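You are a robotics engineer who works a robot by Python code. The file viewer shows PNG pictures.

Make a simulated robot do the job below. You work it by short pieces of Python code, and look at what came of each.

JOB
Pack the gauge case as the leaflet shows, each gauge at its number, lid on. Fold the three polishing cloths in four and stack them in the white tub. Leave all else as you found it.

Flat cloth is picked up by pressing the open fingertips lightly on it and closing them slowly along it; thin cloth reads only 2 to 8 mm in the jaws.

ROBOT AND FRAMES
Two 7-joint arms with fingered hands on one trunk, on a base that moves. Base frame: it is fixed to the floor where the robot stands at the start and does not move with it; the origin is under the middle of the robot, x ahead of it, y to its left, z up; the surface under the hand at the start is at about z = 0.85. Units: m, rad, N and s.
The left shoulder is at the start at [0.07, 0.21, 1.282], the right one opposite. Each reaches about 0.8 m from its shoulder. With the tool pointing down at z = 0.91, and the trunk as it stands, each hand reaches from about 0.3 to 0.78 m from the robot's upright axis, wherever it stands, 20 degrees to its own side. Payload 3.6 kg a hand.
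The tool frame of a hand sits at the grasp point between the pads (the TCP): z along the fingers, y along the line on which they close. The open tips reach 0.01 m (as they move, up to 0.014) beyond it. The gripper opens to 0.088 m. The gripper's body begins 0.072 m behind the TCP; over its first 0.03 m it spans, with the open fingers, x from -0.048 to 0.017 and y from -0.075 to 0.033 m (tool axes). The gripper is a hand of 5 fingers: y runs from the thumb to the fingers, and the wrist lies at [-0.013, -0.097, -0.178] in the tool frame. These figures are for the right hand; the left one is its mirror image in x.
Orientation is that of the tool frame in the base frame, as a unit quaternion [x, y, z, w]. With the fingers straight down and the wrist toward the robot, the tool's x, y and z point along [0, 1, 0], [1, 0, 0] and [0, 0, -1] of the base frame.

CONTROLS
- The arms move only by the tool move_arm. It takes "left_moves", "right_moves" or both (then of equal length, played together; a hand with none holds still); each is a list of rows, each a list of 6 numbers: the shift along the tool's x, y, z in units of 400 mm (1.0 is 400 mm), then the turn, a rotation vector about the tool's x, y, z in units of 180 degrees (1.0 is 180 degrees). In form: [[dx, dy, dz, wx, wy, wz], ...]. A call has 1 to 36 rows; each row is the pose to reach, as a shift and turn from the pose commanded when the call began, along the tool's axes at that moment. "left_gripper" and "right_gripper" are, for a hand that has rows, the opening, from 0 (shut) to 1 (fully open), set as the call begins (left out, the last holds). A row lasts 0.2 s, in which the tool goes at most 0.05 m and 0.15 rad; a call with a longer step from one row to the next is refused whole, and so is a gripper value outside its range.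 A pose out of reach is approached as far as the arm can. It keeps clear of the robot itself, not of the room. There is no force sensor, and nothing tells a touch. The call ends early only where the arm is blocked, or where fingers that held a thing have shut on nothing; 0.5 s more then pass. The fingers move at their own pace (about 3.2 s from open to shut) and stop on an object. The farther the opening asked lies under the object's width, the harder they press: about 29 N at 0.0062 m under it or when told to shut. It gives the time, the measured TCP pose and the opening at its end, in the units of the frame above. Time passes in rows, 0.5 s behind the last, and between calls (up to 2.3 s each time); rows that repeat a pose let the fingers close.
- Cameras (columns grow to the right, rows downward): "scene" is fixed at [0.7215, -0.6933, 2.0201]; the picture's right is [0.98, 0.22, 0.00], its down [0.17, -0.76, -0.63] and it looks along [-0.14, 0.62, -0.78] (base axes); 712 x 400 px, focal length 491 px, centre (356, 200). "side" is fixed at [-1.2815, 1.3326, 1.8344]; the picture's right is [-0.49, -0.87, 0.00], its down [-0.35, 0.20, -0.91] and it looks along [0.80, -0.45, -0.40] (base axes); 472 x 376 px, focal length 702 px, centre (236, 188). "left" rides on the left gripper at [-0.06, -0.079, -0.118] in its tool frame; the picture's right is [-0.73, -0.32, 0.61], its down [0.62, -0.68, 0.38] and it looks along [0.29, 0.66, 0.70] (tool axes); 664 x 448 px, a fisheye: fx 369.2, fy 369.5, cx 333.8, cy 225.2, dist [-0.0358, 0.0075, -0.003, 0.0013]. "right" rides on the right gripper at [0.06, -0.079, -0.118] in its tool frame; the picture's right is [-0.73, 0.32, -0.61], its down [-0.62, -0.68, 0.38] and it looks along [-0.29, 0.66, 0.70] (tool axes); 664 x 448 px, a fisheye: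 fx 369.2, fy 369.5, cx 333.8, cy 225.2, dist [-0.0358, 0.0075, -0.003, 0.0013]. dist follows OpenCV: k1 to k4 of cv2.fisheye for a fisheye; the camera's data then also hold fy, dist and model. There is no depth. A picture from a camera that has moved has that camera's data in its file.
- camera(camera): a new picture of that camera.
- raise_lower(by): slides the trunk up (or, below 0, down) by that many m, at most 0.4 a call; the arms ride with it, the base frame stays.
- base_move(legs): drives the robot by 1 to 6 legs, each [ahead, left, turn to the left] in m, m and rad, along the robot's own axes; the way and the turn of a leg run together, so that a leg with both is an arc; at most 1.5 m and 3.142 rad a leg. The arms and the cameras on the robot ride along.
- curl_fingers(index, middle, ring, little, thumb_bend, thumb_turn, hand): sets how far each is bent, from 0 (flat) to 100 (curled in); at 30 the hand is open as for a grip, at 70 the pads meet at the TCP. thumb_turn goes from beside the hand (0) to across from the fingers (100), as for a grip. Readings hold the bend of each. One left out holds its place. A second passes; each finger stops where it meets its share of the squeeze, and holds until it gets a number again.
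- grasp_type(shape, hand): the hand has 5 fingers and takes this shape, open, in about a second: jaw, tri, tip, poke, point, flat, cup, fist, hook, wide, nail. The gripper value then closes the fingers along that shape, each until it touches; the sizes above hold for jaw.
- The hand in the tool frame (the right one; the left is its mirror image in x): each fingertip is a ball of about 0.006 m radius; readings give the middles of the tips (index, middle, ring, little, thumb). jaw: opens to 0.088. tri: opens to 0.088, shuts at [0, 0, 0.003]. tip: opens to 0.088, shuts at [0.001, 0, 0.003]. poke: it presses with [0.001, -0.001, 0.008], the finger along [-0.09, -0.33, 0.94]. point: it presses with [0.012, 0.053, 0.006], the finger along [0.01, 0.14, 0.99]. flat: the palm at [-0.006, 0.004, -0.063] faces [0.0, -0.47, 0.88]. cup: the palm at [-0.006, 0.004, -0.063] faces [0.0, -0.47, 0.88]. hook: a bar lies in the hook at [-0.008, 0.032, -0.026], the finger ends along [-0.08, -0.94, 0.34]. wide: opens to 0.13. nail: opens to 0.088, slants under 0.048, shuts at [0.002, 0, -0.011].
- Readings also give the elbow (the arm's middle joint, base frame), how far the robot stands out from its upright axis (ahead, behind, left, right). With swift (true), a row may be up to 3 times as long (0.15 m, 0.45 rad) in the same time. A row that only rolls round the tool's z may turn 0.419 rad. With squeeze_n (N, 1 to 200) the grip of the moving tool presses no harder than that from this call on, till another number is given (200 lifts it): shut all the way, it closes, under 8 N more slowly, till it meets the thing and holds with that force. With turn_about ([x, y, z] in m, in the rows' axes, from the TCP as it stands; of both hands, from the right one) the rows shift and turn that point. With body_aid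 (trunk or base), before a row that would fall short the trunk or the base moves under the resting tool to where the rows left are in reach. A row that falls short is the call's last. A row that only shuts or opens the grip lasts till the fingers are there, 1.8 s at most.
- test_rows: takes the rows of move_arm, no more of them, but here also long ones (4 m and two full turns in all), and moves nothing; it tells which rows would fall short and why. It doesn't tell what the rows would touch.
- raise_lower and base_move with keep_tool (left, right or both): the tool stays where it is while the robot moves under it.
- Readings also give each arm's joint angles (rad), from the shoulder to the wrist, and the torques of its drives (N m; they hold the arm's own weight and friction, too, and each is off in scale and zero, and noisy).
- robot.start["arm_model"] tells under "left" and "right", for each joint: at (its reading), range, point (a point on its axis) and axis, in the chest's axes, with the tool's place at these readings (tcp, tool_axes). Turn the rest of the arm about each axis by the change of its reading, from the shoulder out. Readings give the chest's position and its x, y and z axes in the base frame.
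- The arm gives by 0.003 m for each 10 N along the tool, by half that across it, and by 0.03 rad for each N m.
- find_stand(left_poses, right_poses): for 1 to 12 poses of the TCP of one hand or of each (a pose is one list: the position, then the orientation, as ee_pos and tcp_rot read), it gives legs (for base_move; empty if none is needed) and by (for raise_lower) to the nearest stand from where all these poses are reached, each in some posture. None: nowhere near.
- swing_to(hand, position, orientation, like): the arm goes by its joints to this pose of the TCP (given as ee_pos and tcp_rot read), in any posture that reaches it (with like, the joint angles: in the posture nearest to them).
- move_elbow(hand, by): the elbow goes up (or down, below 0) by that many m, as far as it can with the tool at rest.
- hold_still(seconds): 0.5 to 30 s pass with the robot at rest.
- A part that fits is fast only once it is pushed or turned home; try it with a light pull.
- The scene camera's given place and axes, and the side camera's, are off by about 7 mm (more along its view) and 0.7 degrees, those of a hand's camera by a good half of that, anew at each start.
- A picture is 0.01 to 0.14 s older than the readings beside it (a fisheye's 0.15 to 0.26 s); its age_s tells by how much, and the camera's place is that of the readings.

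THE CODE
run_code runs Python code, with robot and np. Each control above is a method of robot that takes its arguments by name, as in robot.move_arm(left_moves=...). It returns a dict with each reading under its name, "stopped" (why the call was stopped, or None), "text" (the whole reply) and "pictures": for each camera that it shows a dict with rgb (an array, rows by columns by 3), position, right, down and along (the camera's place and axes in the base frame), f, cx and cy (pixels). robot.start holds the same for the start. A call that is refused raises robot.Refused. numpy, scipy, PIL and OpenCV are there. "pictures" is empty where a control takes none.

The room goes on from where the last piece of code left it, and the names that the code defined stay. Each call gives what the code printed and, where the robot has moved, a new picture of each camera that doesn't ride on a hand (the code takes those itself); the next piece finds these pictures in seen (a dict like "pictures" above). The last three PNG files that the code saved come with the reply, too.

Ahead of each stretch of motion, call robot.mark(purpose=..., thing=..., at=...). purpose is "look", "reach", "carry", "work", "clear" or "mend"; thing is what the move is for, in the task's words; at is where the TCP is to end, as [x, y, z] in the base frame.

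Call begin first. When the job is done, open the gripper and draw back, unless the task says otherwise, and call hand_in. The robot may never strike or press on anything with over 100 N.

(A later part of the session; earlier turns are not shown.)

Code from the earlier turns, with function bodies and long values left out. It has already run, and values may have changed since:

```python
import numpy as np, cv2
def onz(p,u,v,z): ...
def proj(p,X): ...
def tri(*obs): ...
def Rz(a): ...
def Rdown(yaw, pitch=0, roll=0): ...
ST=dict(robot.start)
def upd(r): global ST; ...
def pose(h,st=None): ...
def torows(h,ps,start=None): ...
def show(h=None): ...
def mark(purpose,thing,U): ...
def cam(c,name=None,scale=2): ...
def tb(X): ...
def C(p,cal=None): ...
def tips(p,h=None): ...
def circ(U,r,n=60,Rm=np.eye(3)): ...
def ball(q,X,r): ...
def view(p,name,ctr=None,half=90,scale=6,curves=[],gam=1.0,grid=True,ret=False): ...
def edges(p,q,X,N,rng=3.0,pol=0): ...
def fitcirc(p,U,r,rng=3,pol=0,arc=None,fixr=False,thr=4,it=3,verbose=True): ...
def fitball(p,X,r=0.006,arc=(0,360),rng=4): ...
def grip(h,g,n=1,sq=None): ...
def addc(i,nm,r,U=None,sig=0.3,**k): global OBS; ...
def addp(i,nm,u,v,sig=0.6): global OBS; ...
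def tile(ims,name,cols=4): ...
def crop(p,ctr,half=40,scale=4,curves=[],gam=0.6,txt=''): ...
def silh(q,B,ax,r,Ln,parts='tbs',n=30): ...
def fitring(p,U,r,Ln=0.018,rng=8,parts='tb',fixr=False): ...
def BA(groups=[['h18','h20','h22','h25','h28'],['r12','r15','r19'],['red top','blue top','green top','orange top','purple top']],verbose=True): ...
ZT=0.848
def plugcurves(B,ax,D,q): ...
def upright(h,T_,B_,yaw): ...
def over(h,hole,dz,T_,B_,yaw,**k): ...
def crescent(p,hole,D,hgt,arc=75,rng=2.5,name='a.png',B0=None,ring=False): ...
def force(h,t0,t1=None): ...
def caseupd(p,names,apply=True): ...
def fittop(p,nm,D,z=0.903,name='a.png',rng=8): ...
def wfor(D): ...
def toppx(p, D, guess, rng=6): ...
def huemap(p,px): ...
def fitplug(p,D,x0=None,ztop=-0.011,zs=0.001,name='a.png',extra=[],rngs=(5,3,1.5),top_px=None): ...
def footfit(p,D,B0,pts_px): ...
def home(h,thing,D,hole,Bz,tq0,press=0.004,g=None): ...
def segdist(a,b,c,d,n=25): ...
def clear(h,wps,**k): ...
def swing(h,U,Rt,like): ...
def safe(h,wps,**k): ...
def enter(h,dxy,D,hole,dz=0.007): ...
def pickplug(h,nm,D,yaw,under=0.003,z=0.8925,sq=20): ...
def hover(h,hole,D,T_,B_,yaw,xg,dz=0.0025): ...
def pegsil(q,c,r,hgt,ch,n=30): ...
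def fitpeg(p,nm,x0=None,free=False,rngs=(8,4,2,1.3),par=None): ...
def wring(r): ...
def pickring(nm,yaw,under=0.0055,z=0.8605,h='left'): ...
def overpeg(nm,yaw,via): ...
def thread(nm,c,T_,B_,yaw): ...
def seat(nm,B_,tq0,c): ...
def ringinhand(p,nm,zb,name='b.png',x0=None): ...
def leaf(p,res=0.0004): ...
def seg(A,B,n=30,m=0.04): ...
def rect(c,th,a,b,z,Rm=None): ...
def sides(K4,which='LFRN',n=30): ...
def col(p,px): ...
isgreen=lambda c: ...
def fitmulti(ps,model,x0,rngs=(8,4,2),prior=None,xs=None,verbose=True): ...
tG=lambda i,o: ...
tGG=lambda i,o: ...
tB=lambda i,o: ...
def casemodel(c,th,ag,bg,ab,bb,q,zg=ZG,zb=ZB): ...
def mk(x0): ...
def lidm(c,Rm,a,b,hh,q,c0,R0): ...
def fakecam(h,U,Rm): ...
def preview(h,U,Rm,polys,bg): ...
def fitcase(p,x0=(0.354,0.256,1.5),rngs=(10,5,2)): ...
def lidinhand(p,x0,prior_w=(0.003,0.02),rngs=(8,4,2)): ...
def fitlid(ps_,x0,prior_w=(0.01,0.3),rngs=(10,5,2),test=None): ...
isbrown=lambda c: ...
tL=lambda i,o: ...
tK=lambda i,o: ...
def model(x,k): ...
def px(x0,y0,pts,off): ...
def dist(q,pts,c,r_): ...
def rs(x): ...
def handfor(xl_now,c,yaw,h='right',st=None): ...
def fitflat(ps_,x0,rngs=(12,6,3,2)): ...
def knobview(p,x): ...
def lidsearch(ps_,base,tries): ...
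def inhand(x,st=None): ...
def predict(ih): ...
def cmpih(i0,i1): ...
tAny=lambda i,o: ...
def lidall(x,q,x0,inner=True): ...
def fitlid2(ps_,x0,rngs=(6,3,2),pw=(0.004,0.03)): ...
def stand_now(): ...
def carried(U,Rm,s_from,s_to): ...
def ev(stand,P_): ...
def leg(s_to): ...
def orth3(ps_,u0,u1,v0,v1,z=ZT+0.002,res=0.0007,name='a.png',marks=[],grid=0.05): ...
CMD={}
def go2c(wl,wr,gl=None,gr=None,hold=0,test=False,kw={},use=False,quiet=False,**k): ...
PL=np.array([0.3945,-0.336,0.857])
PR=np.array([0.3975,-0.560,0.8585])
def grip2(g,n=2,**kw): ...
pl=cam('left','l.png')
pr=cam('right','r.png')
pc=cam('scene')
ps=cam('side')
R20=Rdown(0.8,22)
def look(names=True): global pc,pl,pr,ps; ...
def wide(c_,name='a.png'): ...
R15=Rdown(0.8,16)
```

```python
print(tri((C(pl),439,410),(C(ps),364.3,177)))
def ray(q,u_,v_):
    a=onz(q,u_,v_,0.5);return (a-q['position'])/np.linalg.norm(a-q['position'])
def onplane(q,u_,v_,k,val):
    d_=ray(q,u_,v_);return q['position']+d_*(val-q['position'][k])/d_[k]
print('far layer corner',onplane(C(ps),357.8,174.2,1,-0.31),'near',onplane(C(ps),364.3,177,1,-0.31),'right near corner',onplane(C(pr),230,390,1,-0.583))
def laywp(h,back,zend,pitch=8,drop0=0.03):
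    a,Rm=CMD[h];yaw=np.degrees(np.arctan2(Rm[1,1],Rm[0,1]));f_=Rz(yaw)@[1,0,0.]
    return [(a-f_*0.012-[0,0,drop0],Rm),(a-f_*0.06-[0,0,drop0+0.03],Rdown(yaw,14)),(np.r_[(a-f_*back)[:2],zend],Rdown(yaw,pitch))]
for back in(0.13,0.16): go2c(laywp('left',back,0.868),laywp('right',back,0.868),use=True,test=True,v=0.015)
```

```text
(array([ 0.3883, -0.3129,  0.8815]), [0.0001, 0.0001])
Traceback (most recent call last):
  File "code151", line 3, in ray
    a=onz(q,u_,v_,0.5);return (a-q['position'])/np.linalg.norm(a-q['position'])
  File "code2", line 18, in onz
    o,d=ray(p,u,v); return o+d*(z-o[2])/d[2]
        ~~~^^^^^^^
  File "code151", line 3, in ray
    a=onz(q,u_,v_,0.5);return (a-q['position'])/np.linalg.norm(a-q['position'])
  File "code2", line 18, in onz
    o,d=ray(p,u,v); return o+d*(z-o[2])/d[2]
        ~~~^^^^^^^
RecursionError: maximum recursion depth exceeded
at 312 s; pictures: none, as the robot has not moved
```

```python
def ray(p,u,v):
    if p.get('model')=='fisheye':
        x=(u-p['cx'])/p['f'];y=(v-p['cy'])/p['fy'];rd=np.hypot(x,y);k=p['dist'];th=rd
        for _ in range(30): th=rd/(1+k[0]*th**2+k[1]*th**4+k[2]*th**6+k[3]*th**8)
        s_=np.sin(th)/max(rd,1e-12);d_=p['right']*x*s_+p['down']*y*s_+p['along']*np.cos(th)
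    else: d_=p['right']*(u-p['cx'])/p['f']+p['down']*(v-p['cy'])/p['f']+p['along']
    return np.array(p['position']),d_/np.linalg.norm(d_)
def onplane(q,u_,v_,k,val):
    o,d_=ray(q,u_,v_);return o+d_*(val-o[k])/d_[k]
print(tri((C(pl),439,410),(C(ps),364.3,177)),proj(C(pl),onz(C(pl),600,50,0.85)))
print('far layer corner',onplane(C(ps),357.8,174.2,1,-0.31),'near',onplane(C(ps),364.3,177,1,-0.31),'right near corner',onplane(C(pr),230,390,1,-0.583))
def laywp(h,back,zend,pitch=8,drop0=0.03):
    a,Rm=CMD[h];yaw=np.degrees(np.arctan2(Rm[1,1],Rm[0,1]));f_=Rz(yaw)@[1,0,0.]
    return [(a-f_*0.012-[0,0,drop0],Rm),(a-f_*0.06-[0,0,drop0+0.03],Rdown(yaw,14)),(np.r_[(a-f_*back)[:2],zend],Rdown(yaw,pitch))]
for back in(0.13,0.16): go2c(laywp('left',back,0.868),laywp('right',back,0.868),use=True,test=True,v=0.015)
```

```text
(array([ 0.3883, -0.3129,  0.8815]), [0.0001, 0.0001]) [599.9889  50.0289]
far layer corner [ 0.4141 -0.31    0.8858] near [ 0.3867 -0.31    0.8829] right near corner [ 0.4104 -0.583   0.8748]
14 every row is in reach
15 every row is in reach
at 312 s; pictures: scene, side
```

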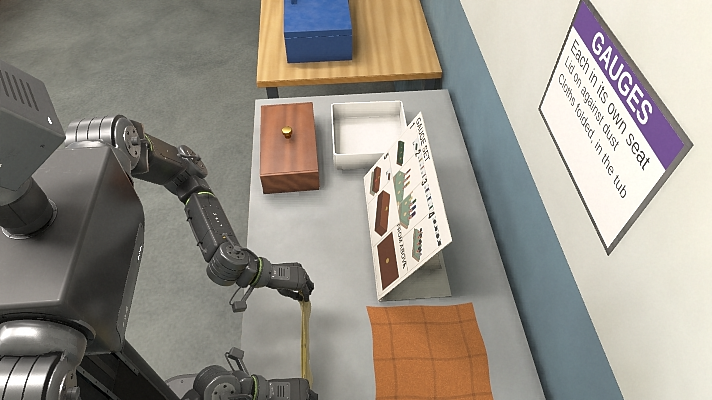

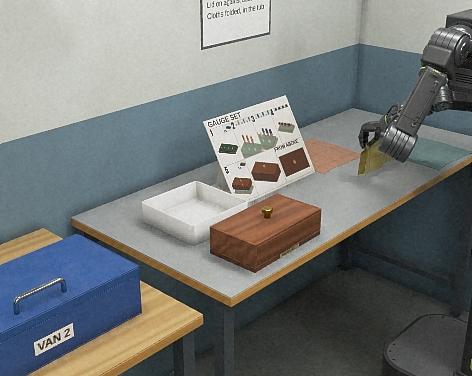

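```python
def drive(s_to):
    s0=stand_now();upd(robot.base_move(legs=[leg(s_to)]));s1=stand_now()
    for h in list(CMD): CMD[h]=carried(*CMD[h],s0,s1)
    show();print(s1)
ST_=np.array([0.10,-0.11,0.])
drive(ST_)
wide(look())
```

```text
left uvz [ 0.4813 -0.0024  0.9925] yaw 0.2 z-axis [ 0.2734  0.0006 -0.9619] grip 0.0 q [0.099, 0.656, -1.045, 2.197, -0.461, -1.295, 1.257] elbow [0.212 0.276 1.142]
right uvz [ 0.4812 -0.2275  0.9926] yaw 0.1 z-axis [ 0.2738  0.0034 -0.9618] grip 0.0 q [-0.178, 0.55, -0.705, 2.22, -0.454, -1.124, 0.988] elbow [ 0.143 -0.456  1.126]
t 314.3 base [0.1236, -0.0683, 0.291] chest [0.1273, -0.0701, 1.3972] stopped None
[ 0.0982 -0.1015 -0.3269]
at 315 s; pictures: scene, side, l.png, r.png, a.png
```

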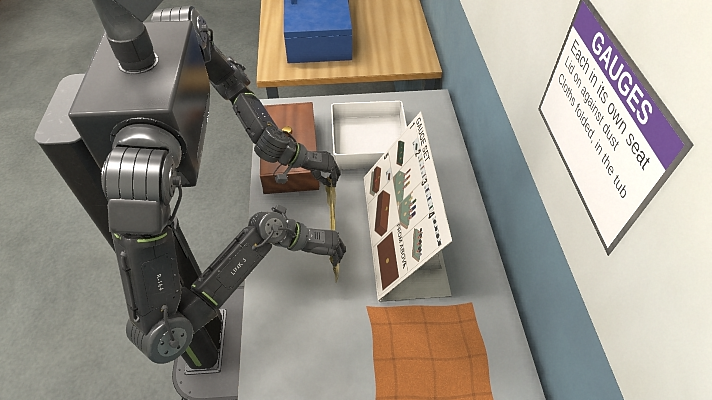

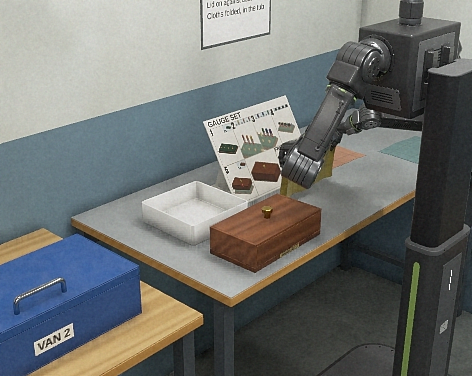

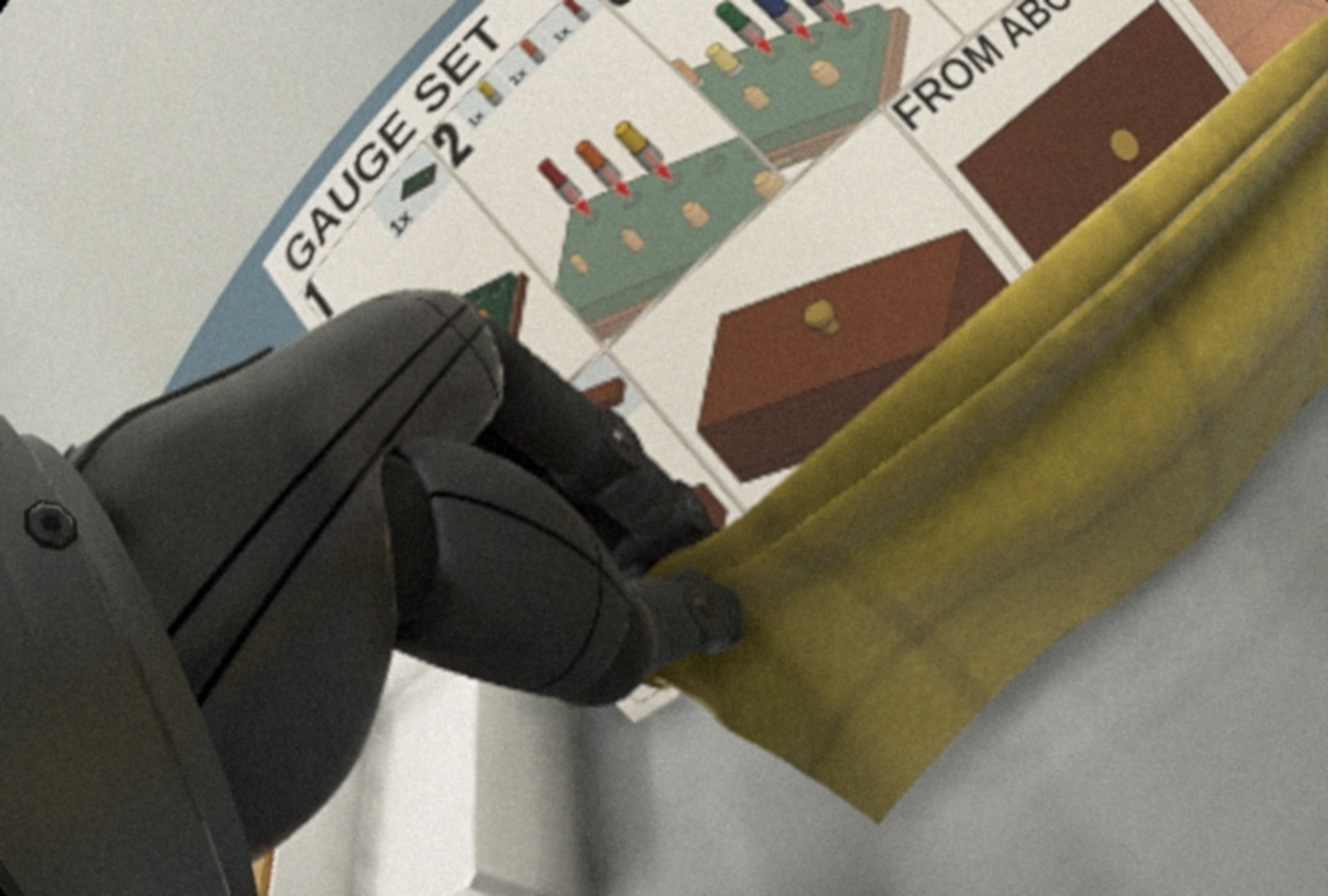

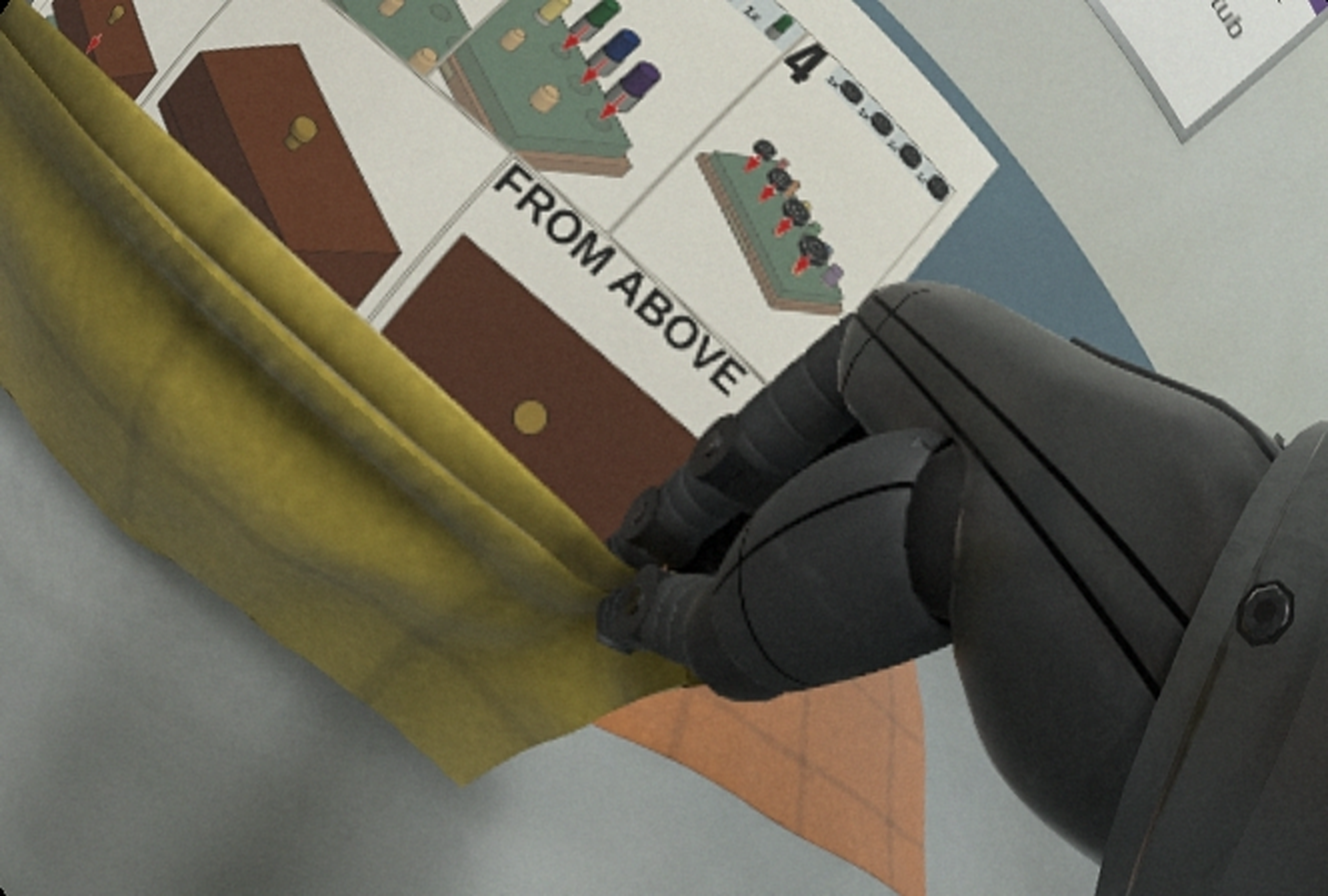

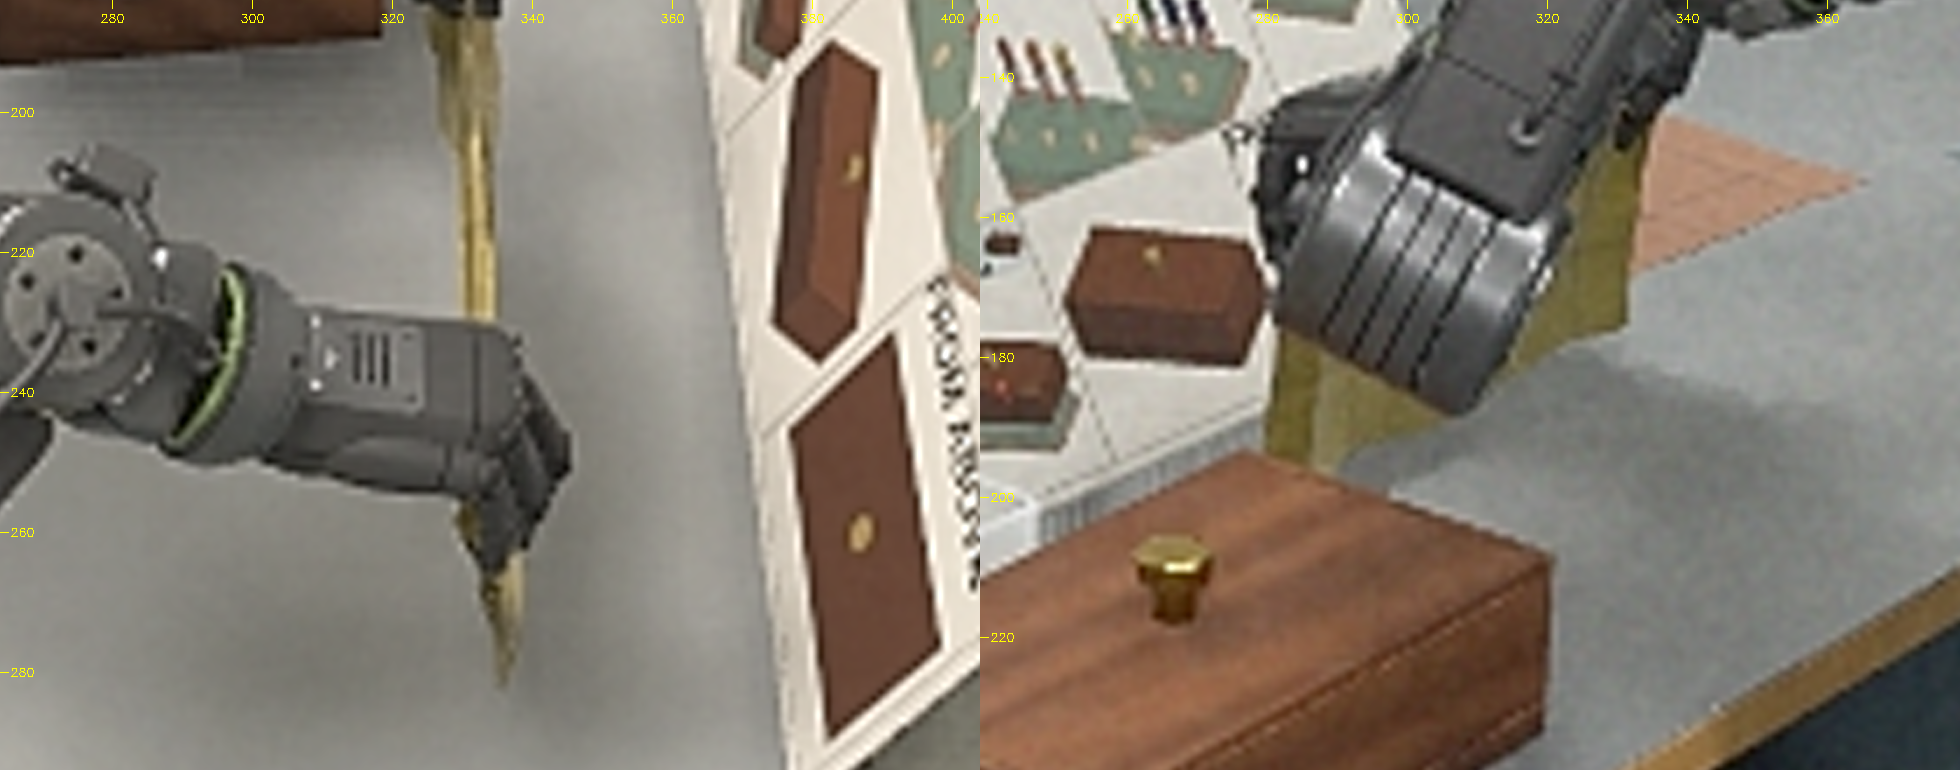

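```python
def laywp(h,back=0.165,zend=0.869,pitch=16,ztouch=0.962):
    a,Rm=CMD[h];yaw=np.degrees(np.arctan2(Rm[1,1],Rm[0,1]));f_=Rz(yaw)@[1,0,0.];dz=0.001 if h=='right' else 0
    pt=lambda b,z_:np.r_[(a-f_*b)[:2],z_+dz]
    return [(pt(0.012,ztouch),Rdown(yaw,16)),(pt(0.062,ztouch-0.018),Rdown(yaw,pitch)),(pt(back,zend),Rdown(yaw,pitch))]
mark('work','yellow polishing cloth',laywp('left')[-1][0])
go2c(laywp('left'),laywp('right'),use=True,v=0.016,rad=0.02)
wide(look())
```

```text
left uvz [ 0.3149 -0.0006  0.8701] yaw 0.0 z-axis [ 0.2757 -0.003  -0.9612] grip 0.0 q [-0.323, 0.616, -1.164, 1.901, -1.086, -1.127, 1.695] elbow [0.098 0.265 1.142]
right uvz [ 0.3153 -0.225   0.8709] yaw 0.2 z-axis [ 0.276   0.0002 -0.9611] grip 0.0 q [-0.607, 0.527, -0.784, 1.925, -1.182, -0.84, 1.576] elbow [ 0.03  -0.447  1.16 ]
t 318.3 base [0.1236, -0.068, 0.291] chest [0.1251, -0.0672, 1.3977] stopped None
lag mm {'left': array([-1.5,  0.4,  1.1]), 'right': array([-0.5,  2. ,  0.9])}
at 318 s; pictures: scene, side, l.png, r.png, a.png
```

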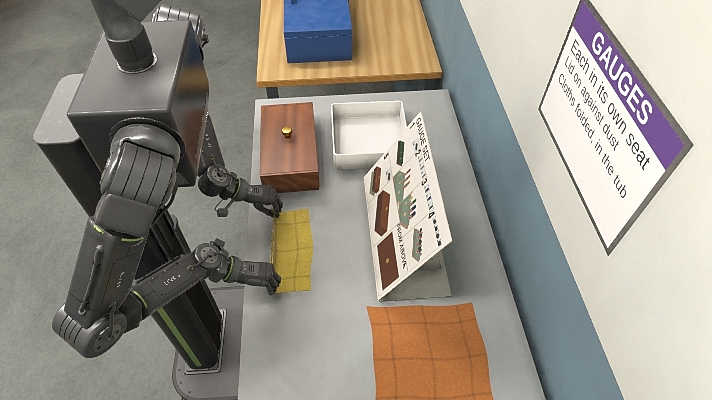

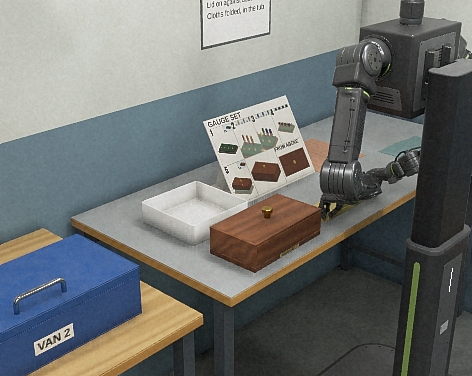

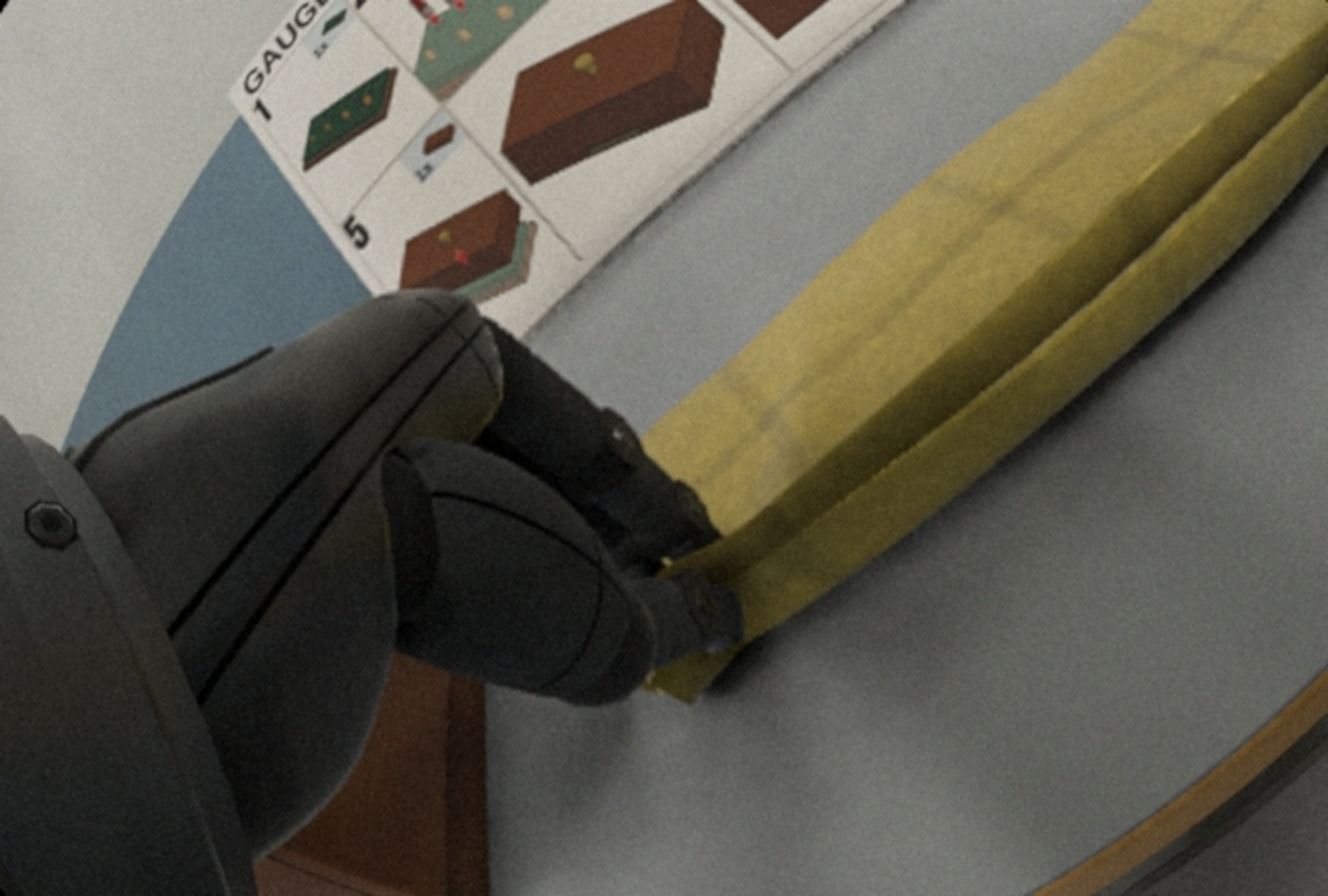

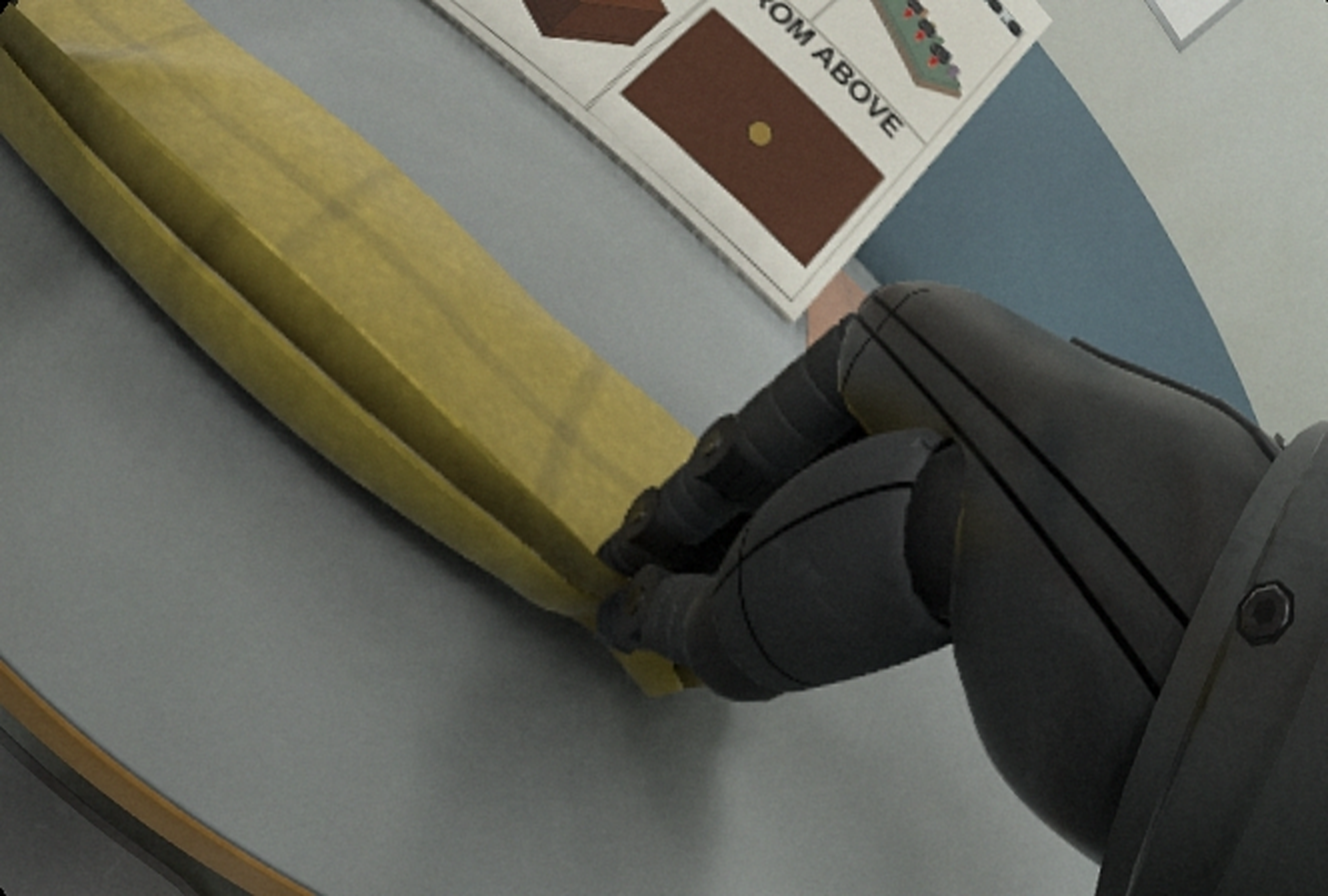

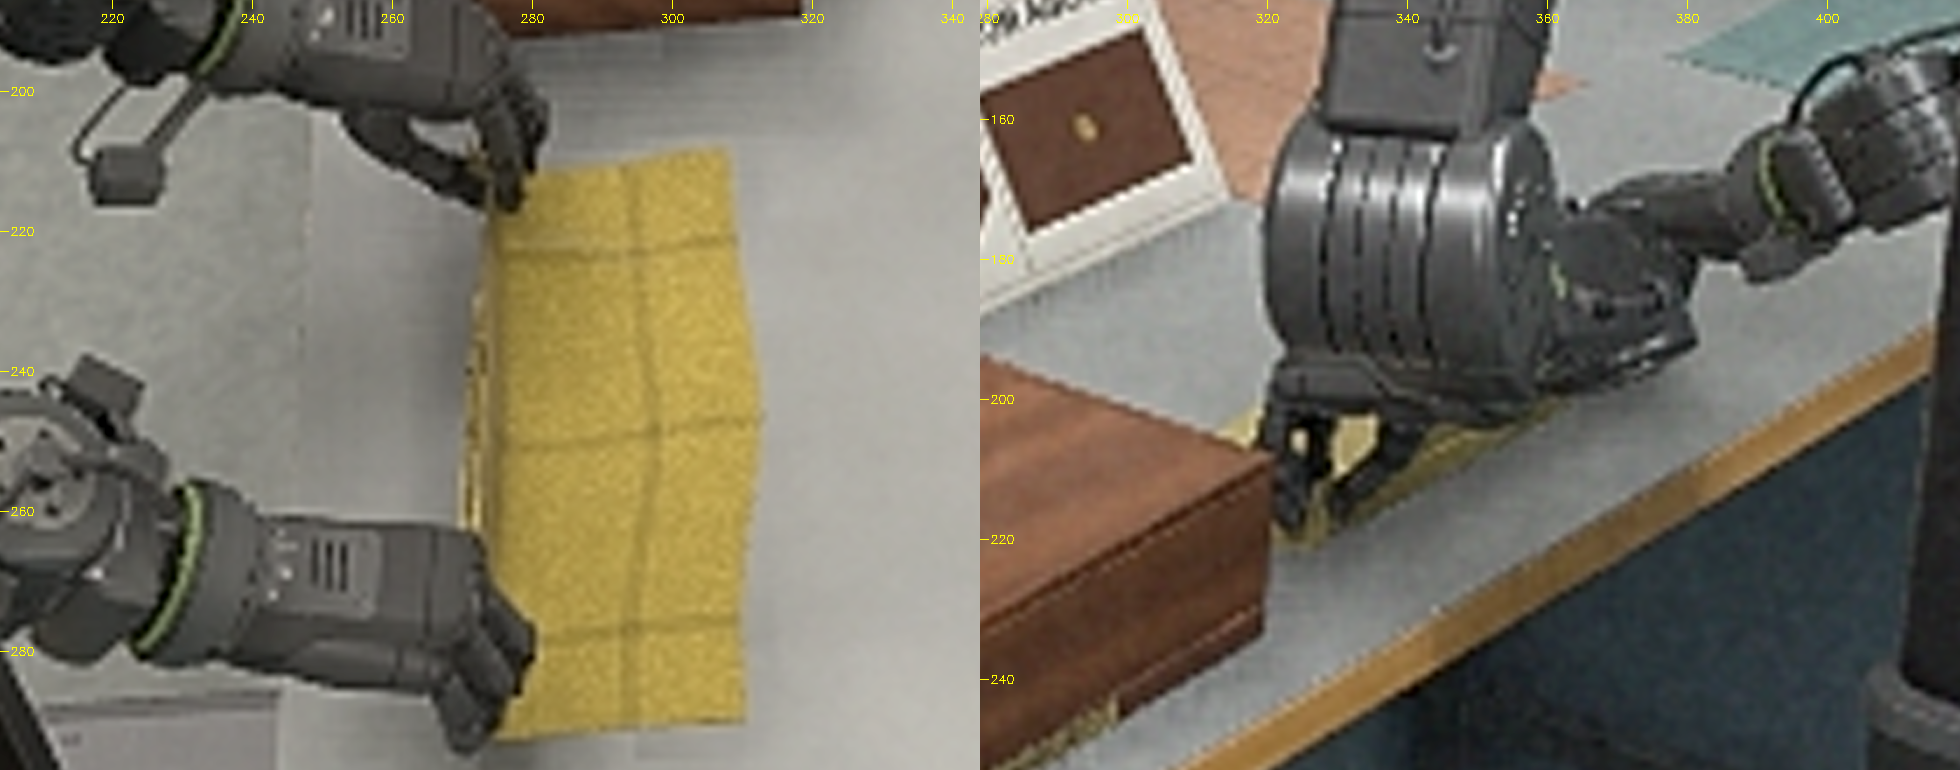

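```python
def relwp(h,b=0.022):
    a,Rm=CMD[h];yaw=np.degrees(np.arctan2(Rm[1,1],Rm[0,1]));f_=Rz(yaw)@[1,0,0.]
    return [(a-f_*b*t+[0,0,0.002*t],Rm) for t in(0.1,0.3,0.5,0.7,0.9,1.0)]+[(a-f_*(b+0.003)+[0,0,z_],Rm) for z_ in(0.008,0.02,0.036,0.052,0.062)]
mark('clear','yellow polishing cloth',relwp('left')[-1][0])
a={h+'_moves':torows(h,relwp(h),CMD[h]) for h in CMD};end={h:relwp(h)[-1] for h in CMD}
upd(robot.move_arm(left_gripper=0.042/0.088,right_gripper=0.042/0.088,**a));CMD.update(end);show()
wide(look())
```

```text
left uvz [ 0.2903 -0.0002  0.9316] yaw 0.1 z-axis [ 0.2743 -0.0012 -0.9616] grip 0.0414 q [-0.48, 0.667, -1.108, 2.149, -1.124, -1.189, 1.545] elbow [0.064 0.279 1.163]
right uvz [ 0.2902 -0.2256  0.933 ] yaw 0.2 z-axis [ 0.276   0.0002 -0.9611] grip 0.0417 q [-0.745, 0.602, -0.785, 2.18, -1.171, -0.934, 1.463] elbow [ 0.005 -0.468  1.189]
t 321.4 base [0.1236, -0.068, 0.291] chest [0.1249, -0.0673, 1.3971] stopped None
at 321 s; pictures: scene, side, l.png, r.png, a.png
```

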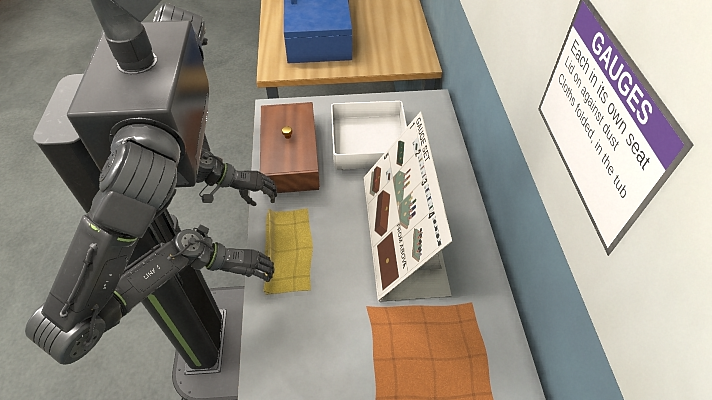

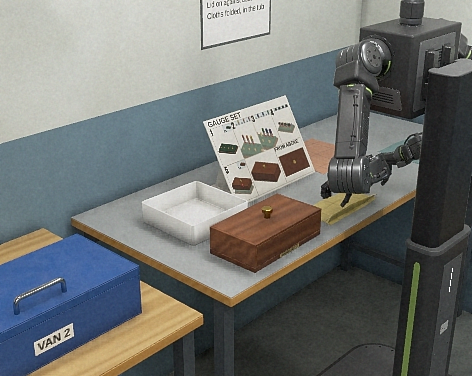

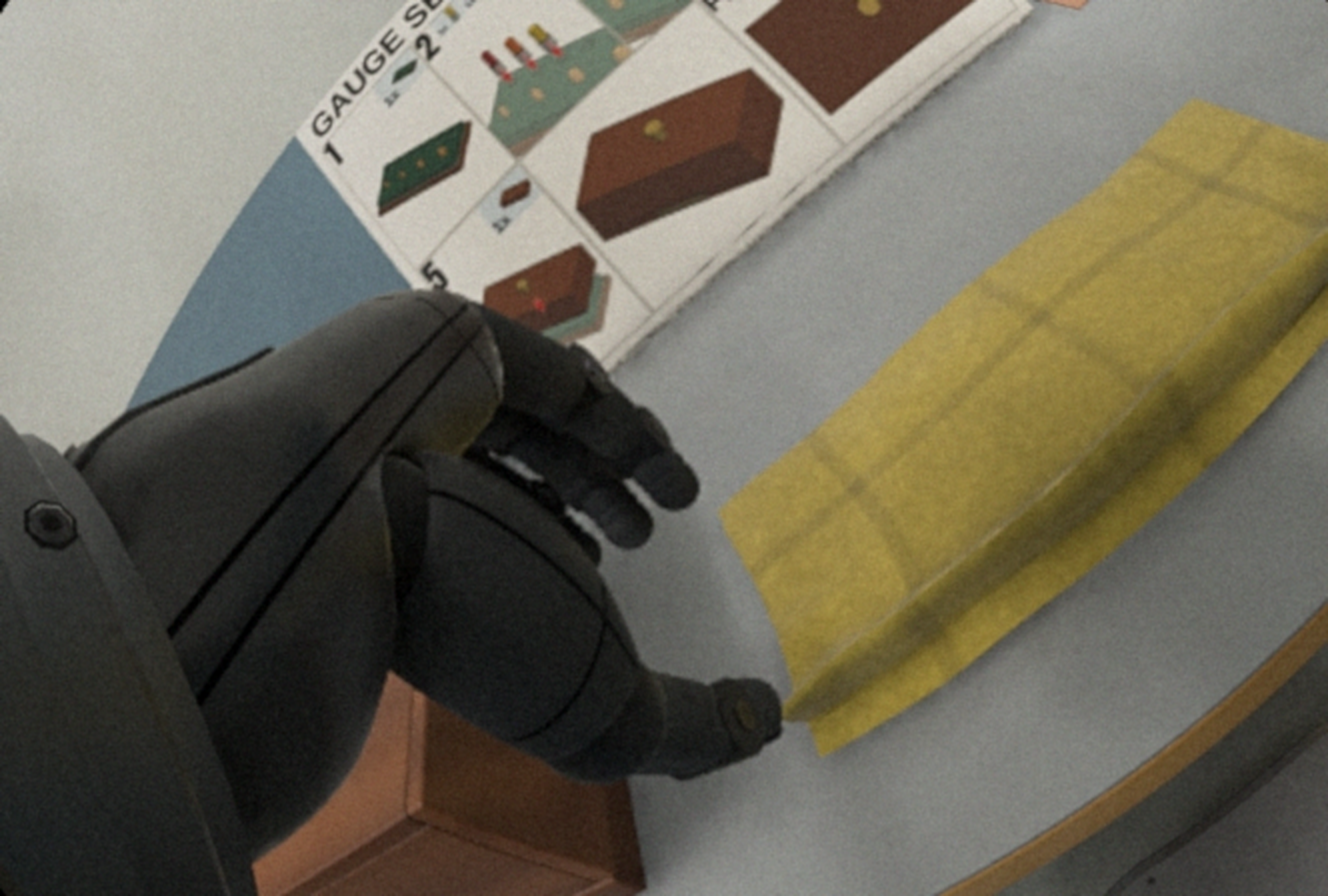

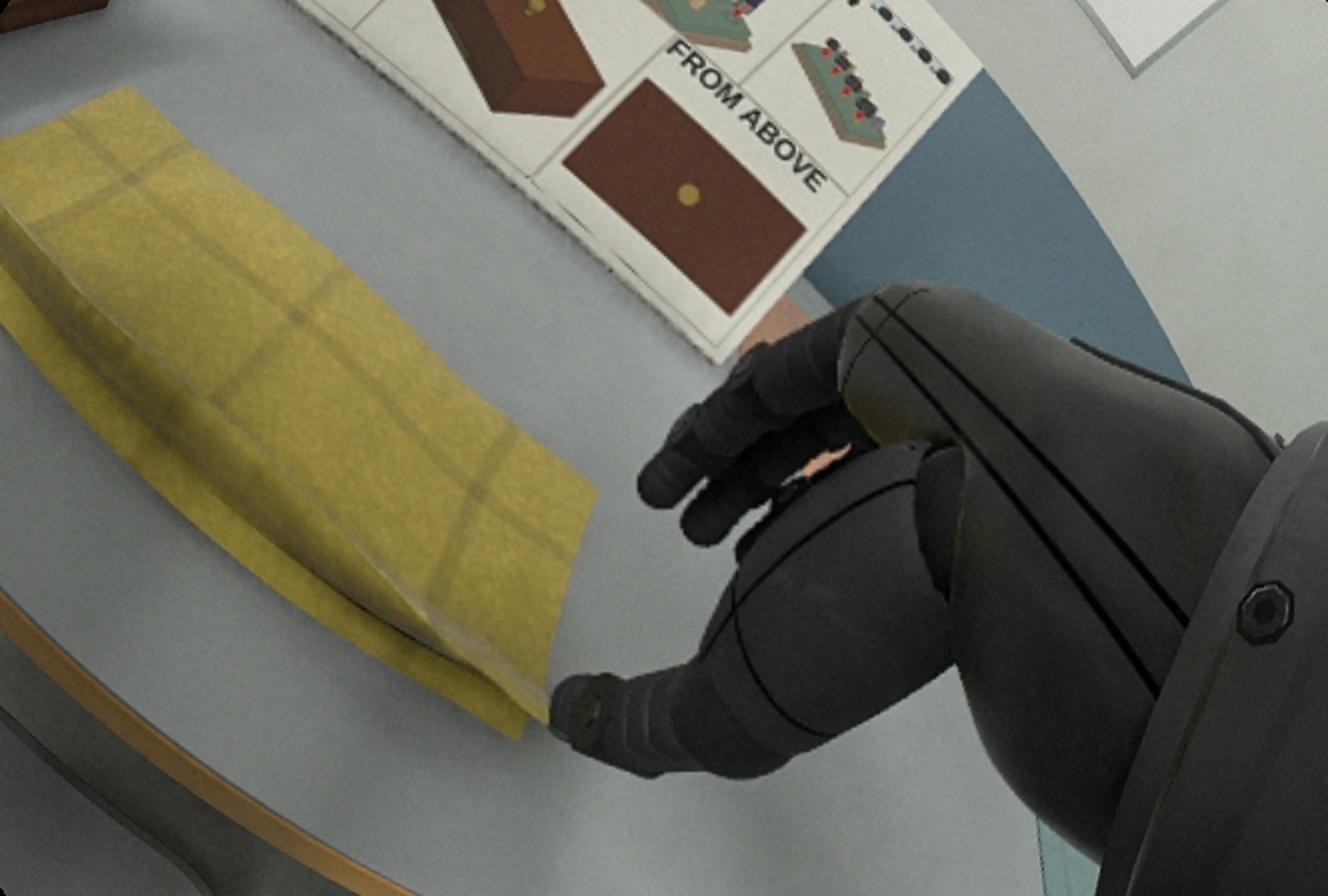

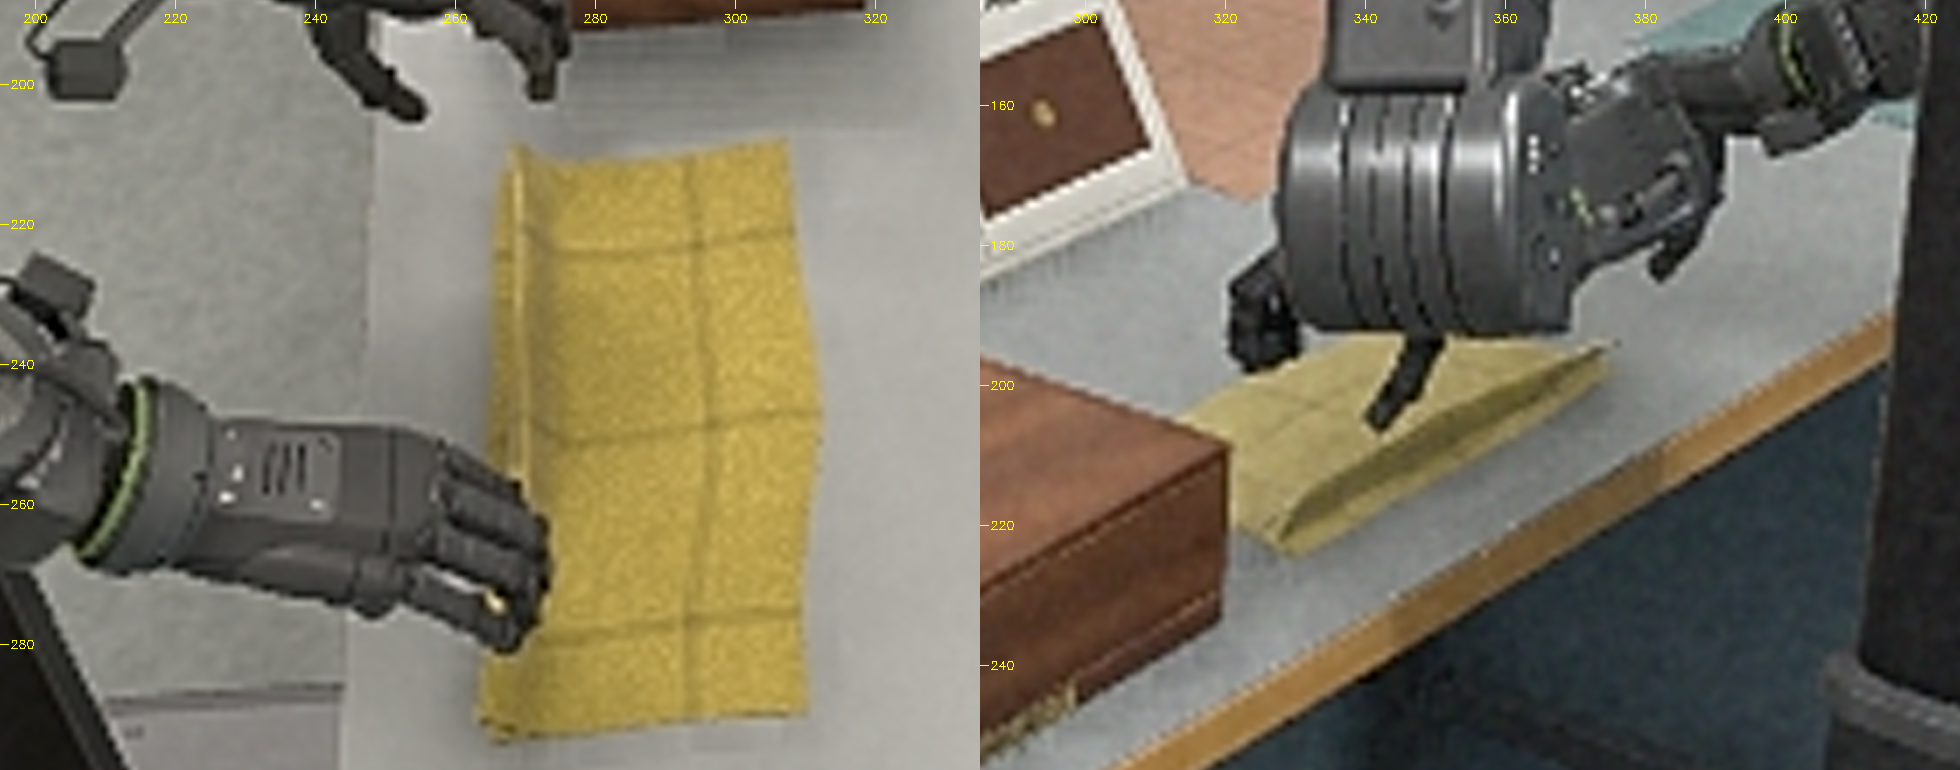

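```python
pl=cam('left');pr=cam('right');pc=cam('scene');ps=cam('side')
orth3([pl,pr,pc],0.24,0.48,-0.28,0.06,z=ZT+0.004,res=0.0005,grid=0.02)
tile([crop(pl,(440,320),(70,70),6,[],0.6),crop(pr,(230,310),(70,70),6,[],0.6)],'b.png',2)
print(tri((C(pl),583,188),(C(pr),101,200)))
print(tri((C(pl),517,161),(C(pr),149,158)),tri((C(pl),588,213),(C(pr),88,218)))
```

```text
(array([ 0.3095, -0.1197,  0.8672]), [0.0009, 0.0009])
(array([ 0.383 , -0.1123,  0.8479]), [0.0008, 0.0008]) (array([ 0.3077, -0.1168,  0.8492]), [0.0009, 0.0009])
at 321 s; pictures: b.png
```

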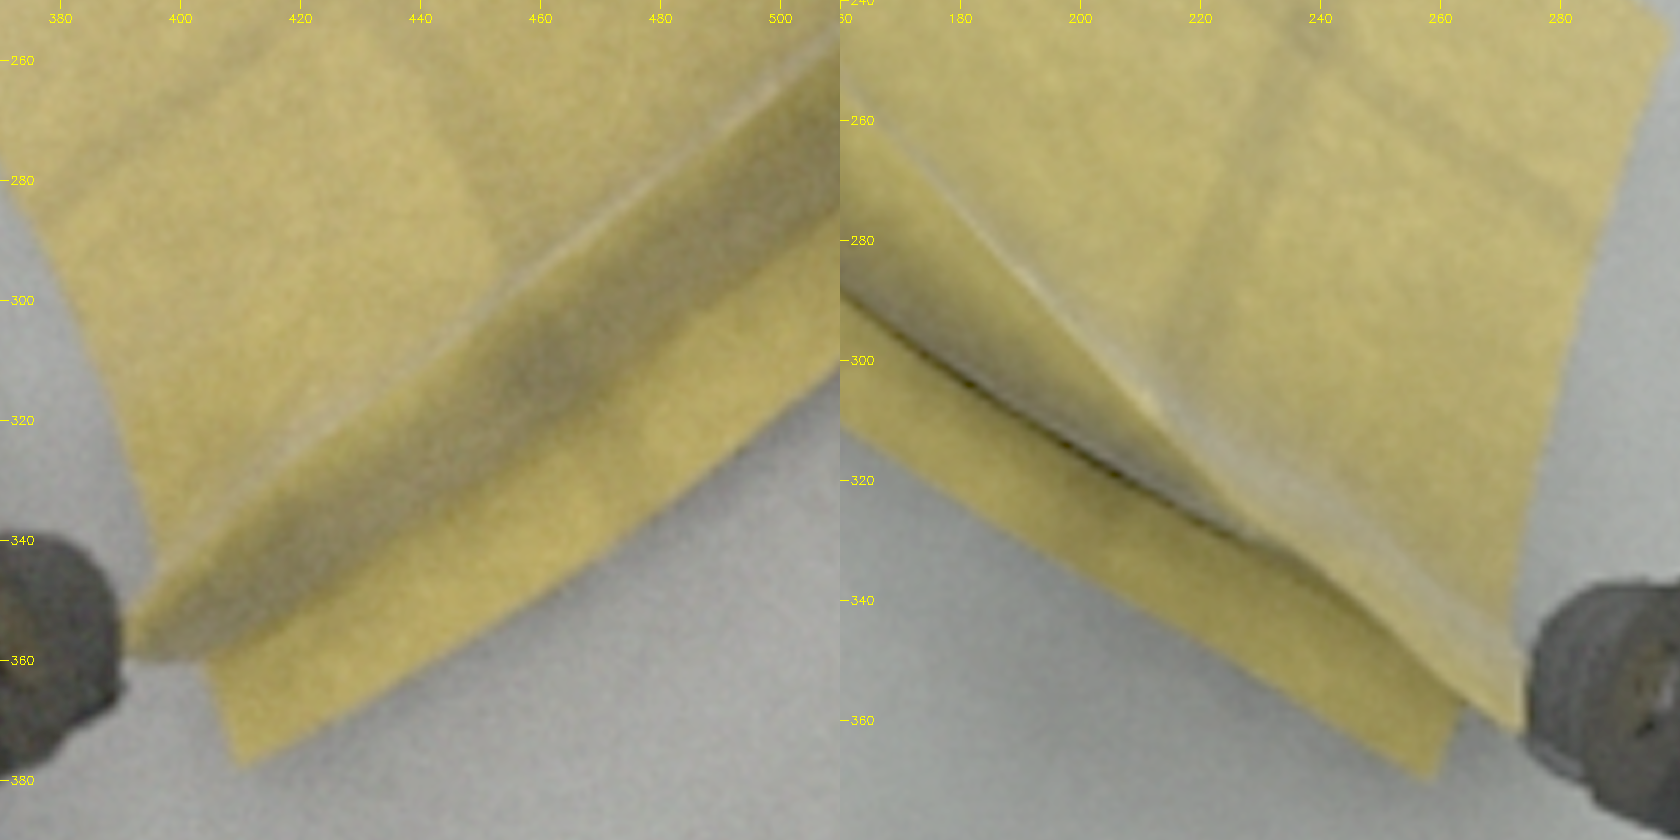

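```python
orth3([pl,pr,pc],0.24,0.48,-0.28,0.06,z=ZT+0.003,res=0.00053,grid=0.04)
```

```text
at 321 s; pictures: a.png
```

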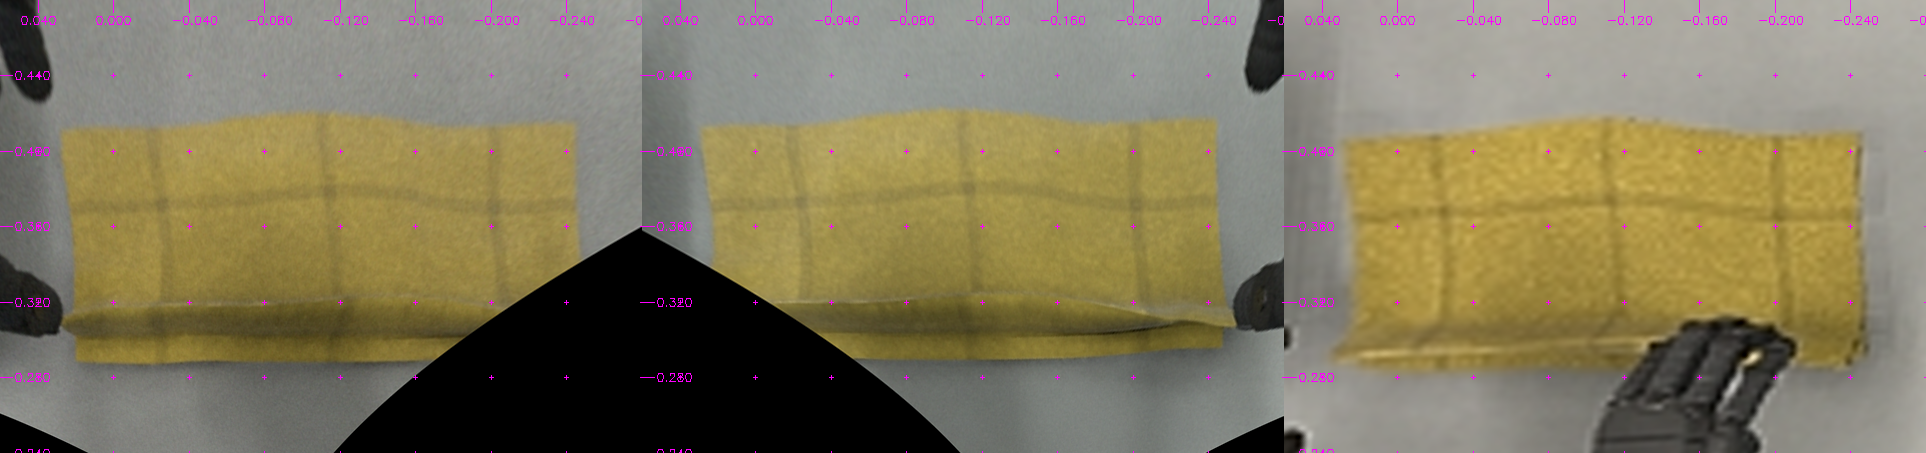

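```python
P2=np.array([0.351,-0.111,0.859]);Rm=Rdown(-89.5)
mark('reach','yellow polishing cloth',P2)
wl=[((0.34,-0.07,0.925),Rdown(-60,5)),(P2+[0,0,0.035],Rm),(P2,Rm)]
wr=[((0.35,-0.30,0.95),Rdown(25,12)),((0.38,-0.33,0.95),Rdown(40,10))]
go2c(wl,wr,gl=0.046/0.088,v=0.03,w=0.14,vend=(0.006,0.015),rad=0.02)
print(ST['left_fingertips'])
wide(look())
```

```text
left uvz [ 0.3532 -0.1126  0.8609] yaw -89.6 z-axis [-0.0023 -0.0017 -1.    ] grip 0.0456 q [0.702, 0.538, -1.834, 1.763, 0.614, -0.499, -0.009] elbow [0.346 0.241 1.18 ]
right uvz [ 0.3812 -0.3303  0.9495] yaw 39.9 z-axis [ 0.1334  0.1146 -0.9844] grip 0.0417 q [-0.305, 1.306, -0.782, 2.166, -0.387, -0.278, 1.154] elbow [ 0.158 -0.601  1.295]
t 325.7 base [0.1236, -0.068, 0.291] chest [0.1271, -0.0679, 1.397] stopped None
lag mm {'left': array([ 2.2, -1.6,  1.9]), 'right': array([ 1.2, -0.3, -0.5])}
[[-0.0054, 0.0293, 0.0037], [0.0105, 0.0289, 0.0032], [0.0233, 0.0293, -0.0002], [0.0363, 0.031, -0.0098], [0.0001, -0.0296, 0.0017]]
at 326 s; pictures: scene, side, l.png, r.png, a.png
```

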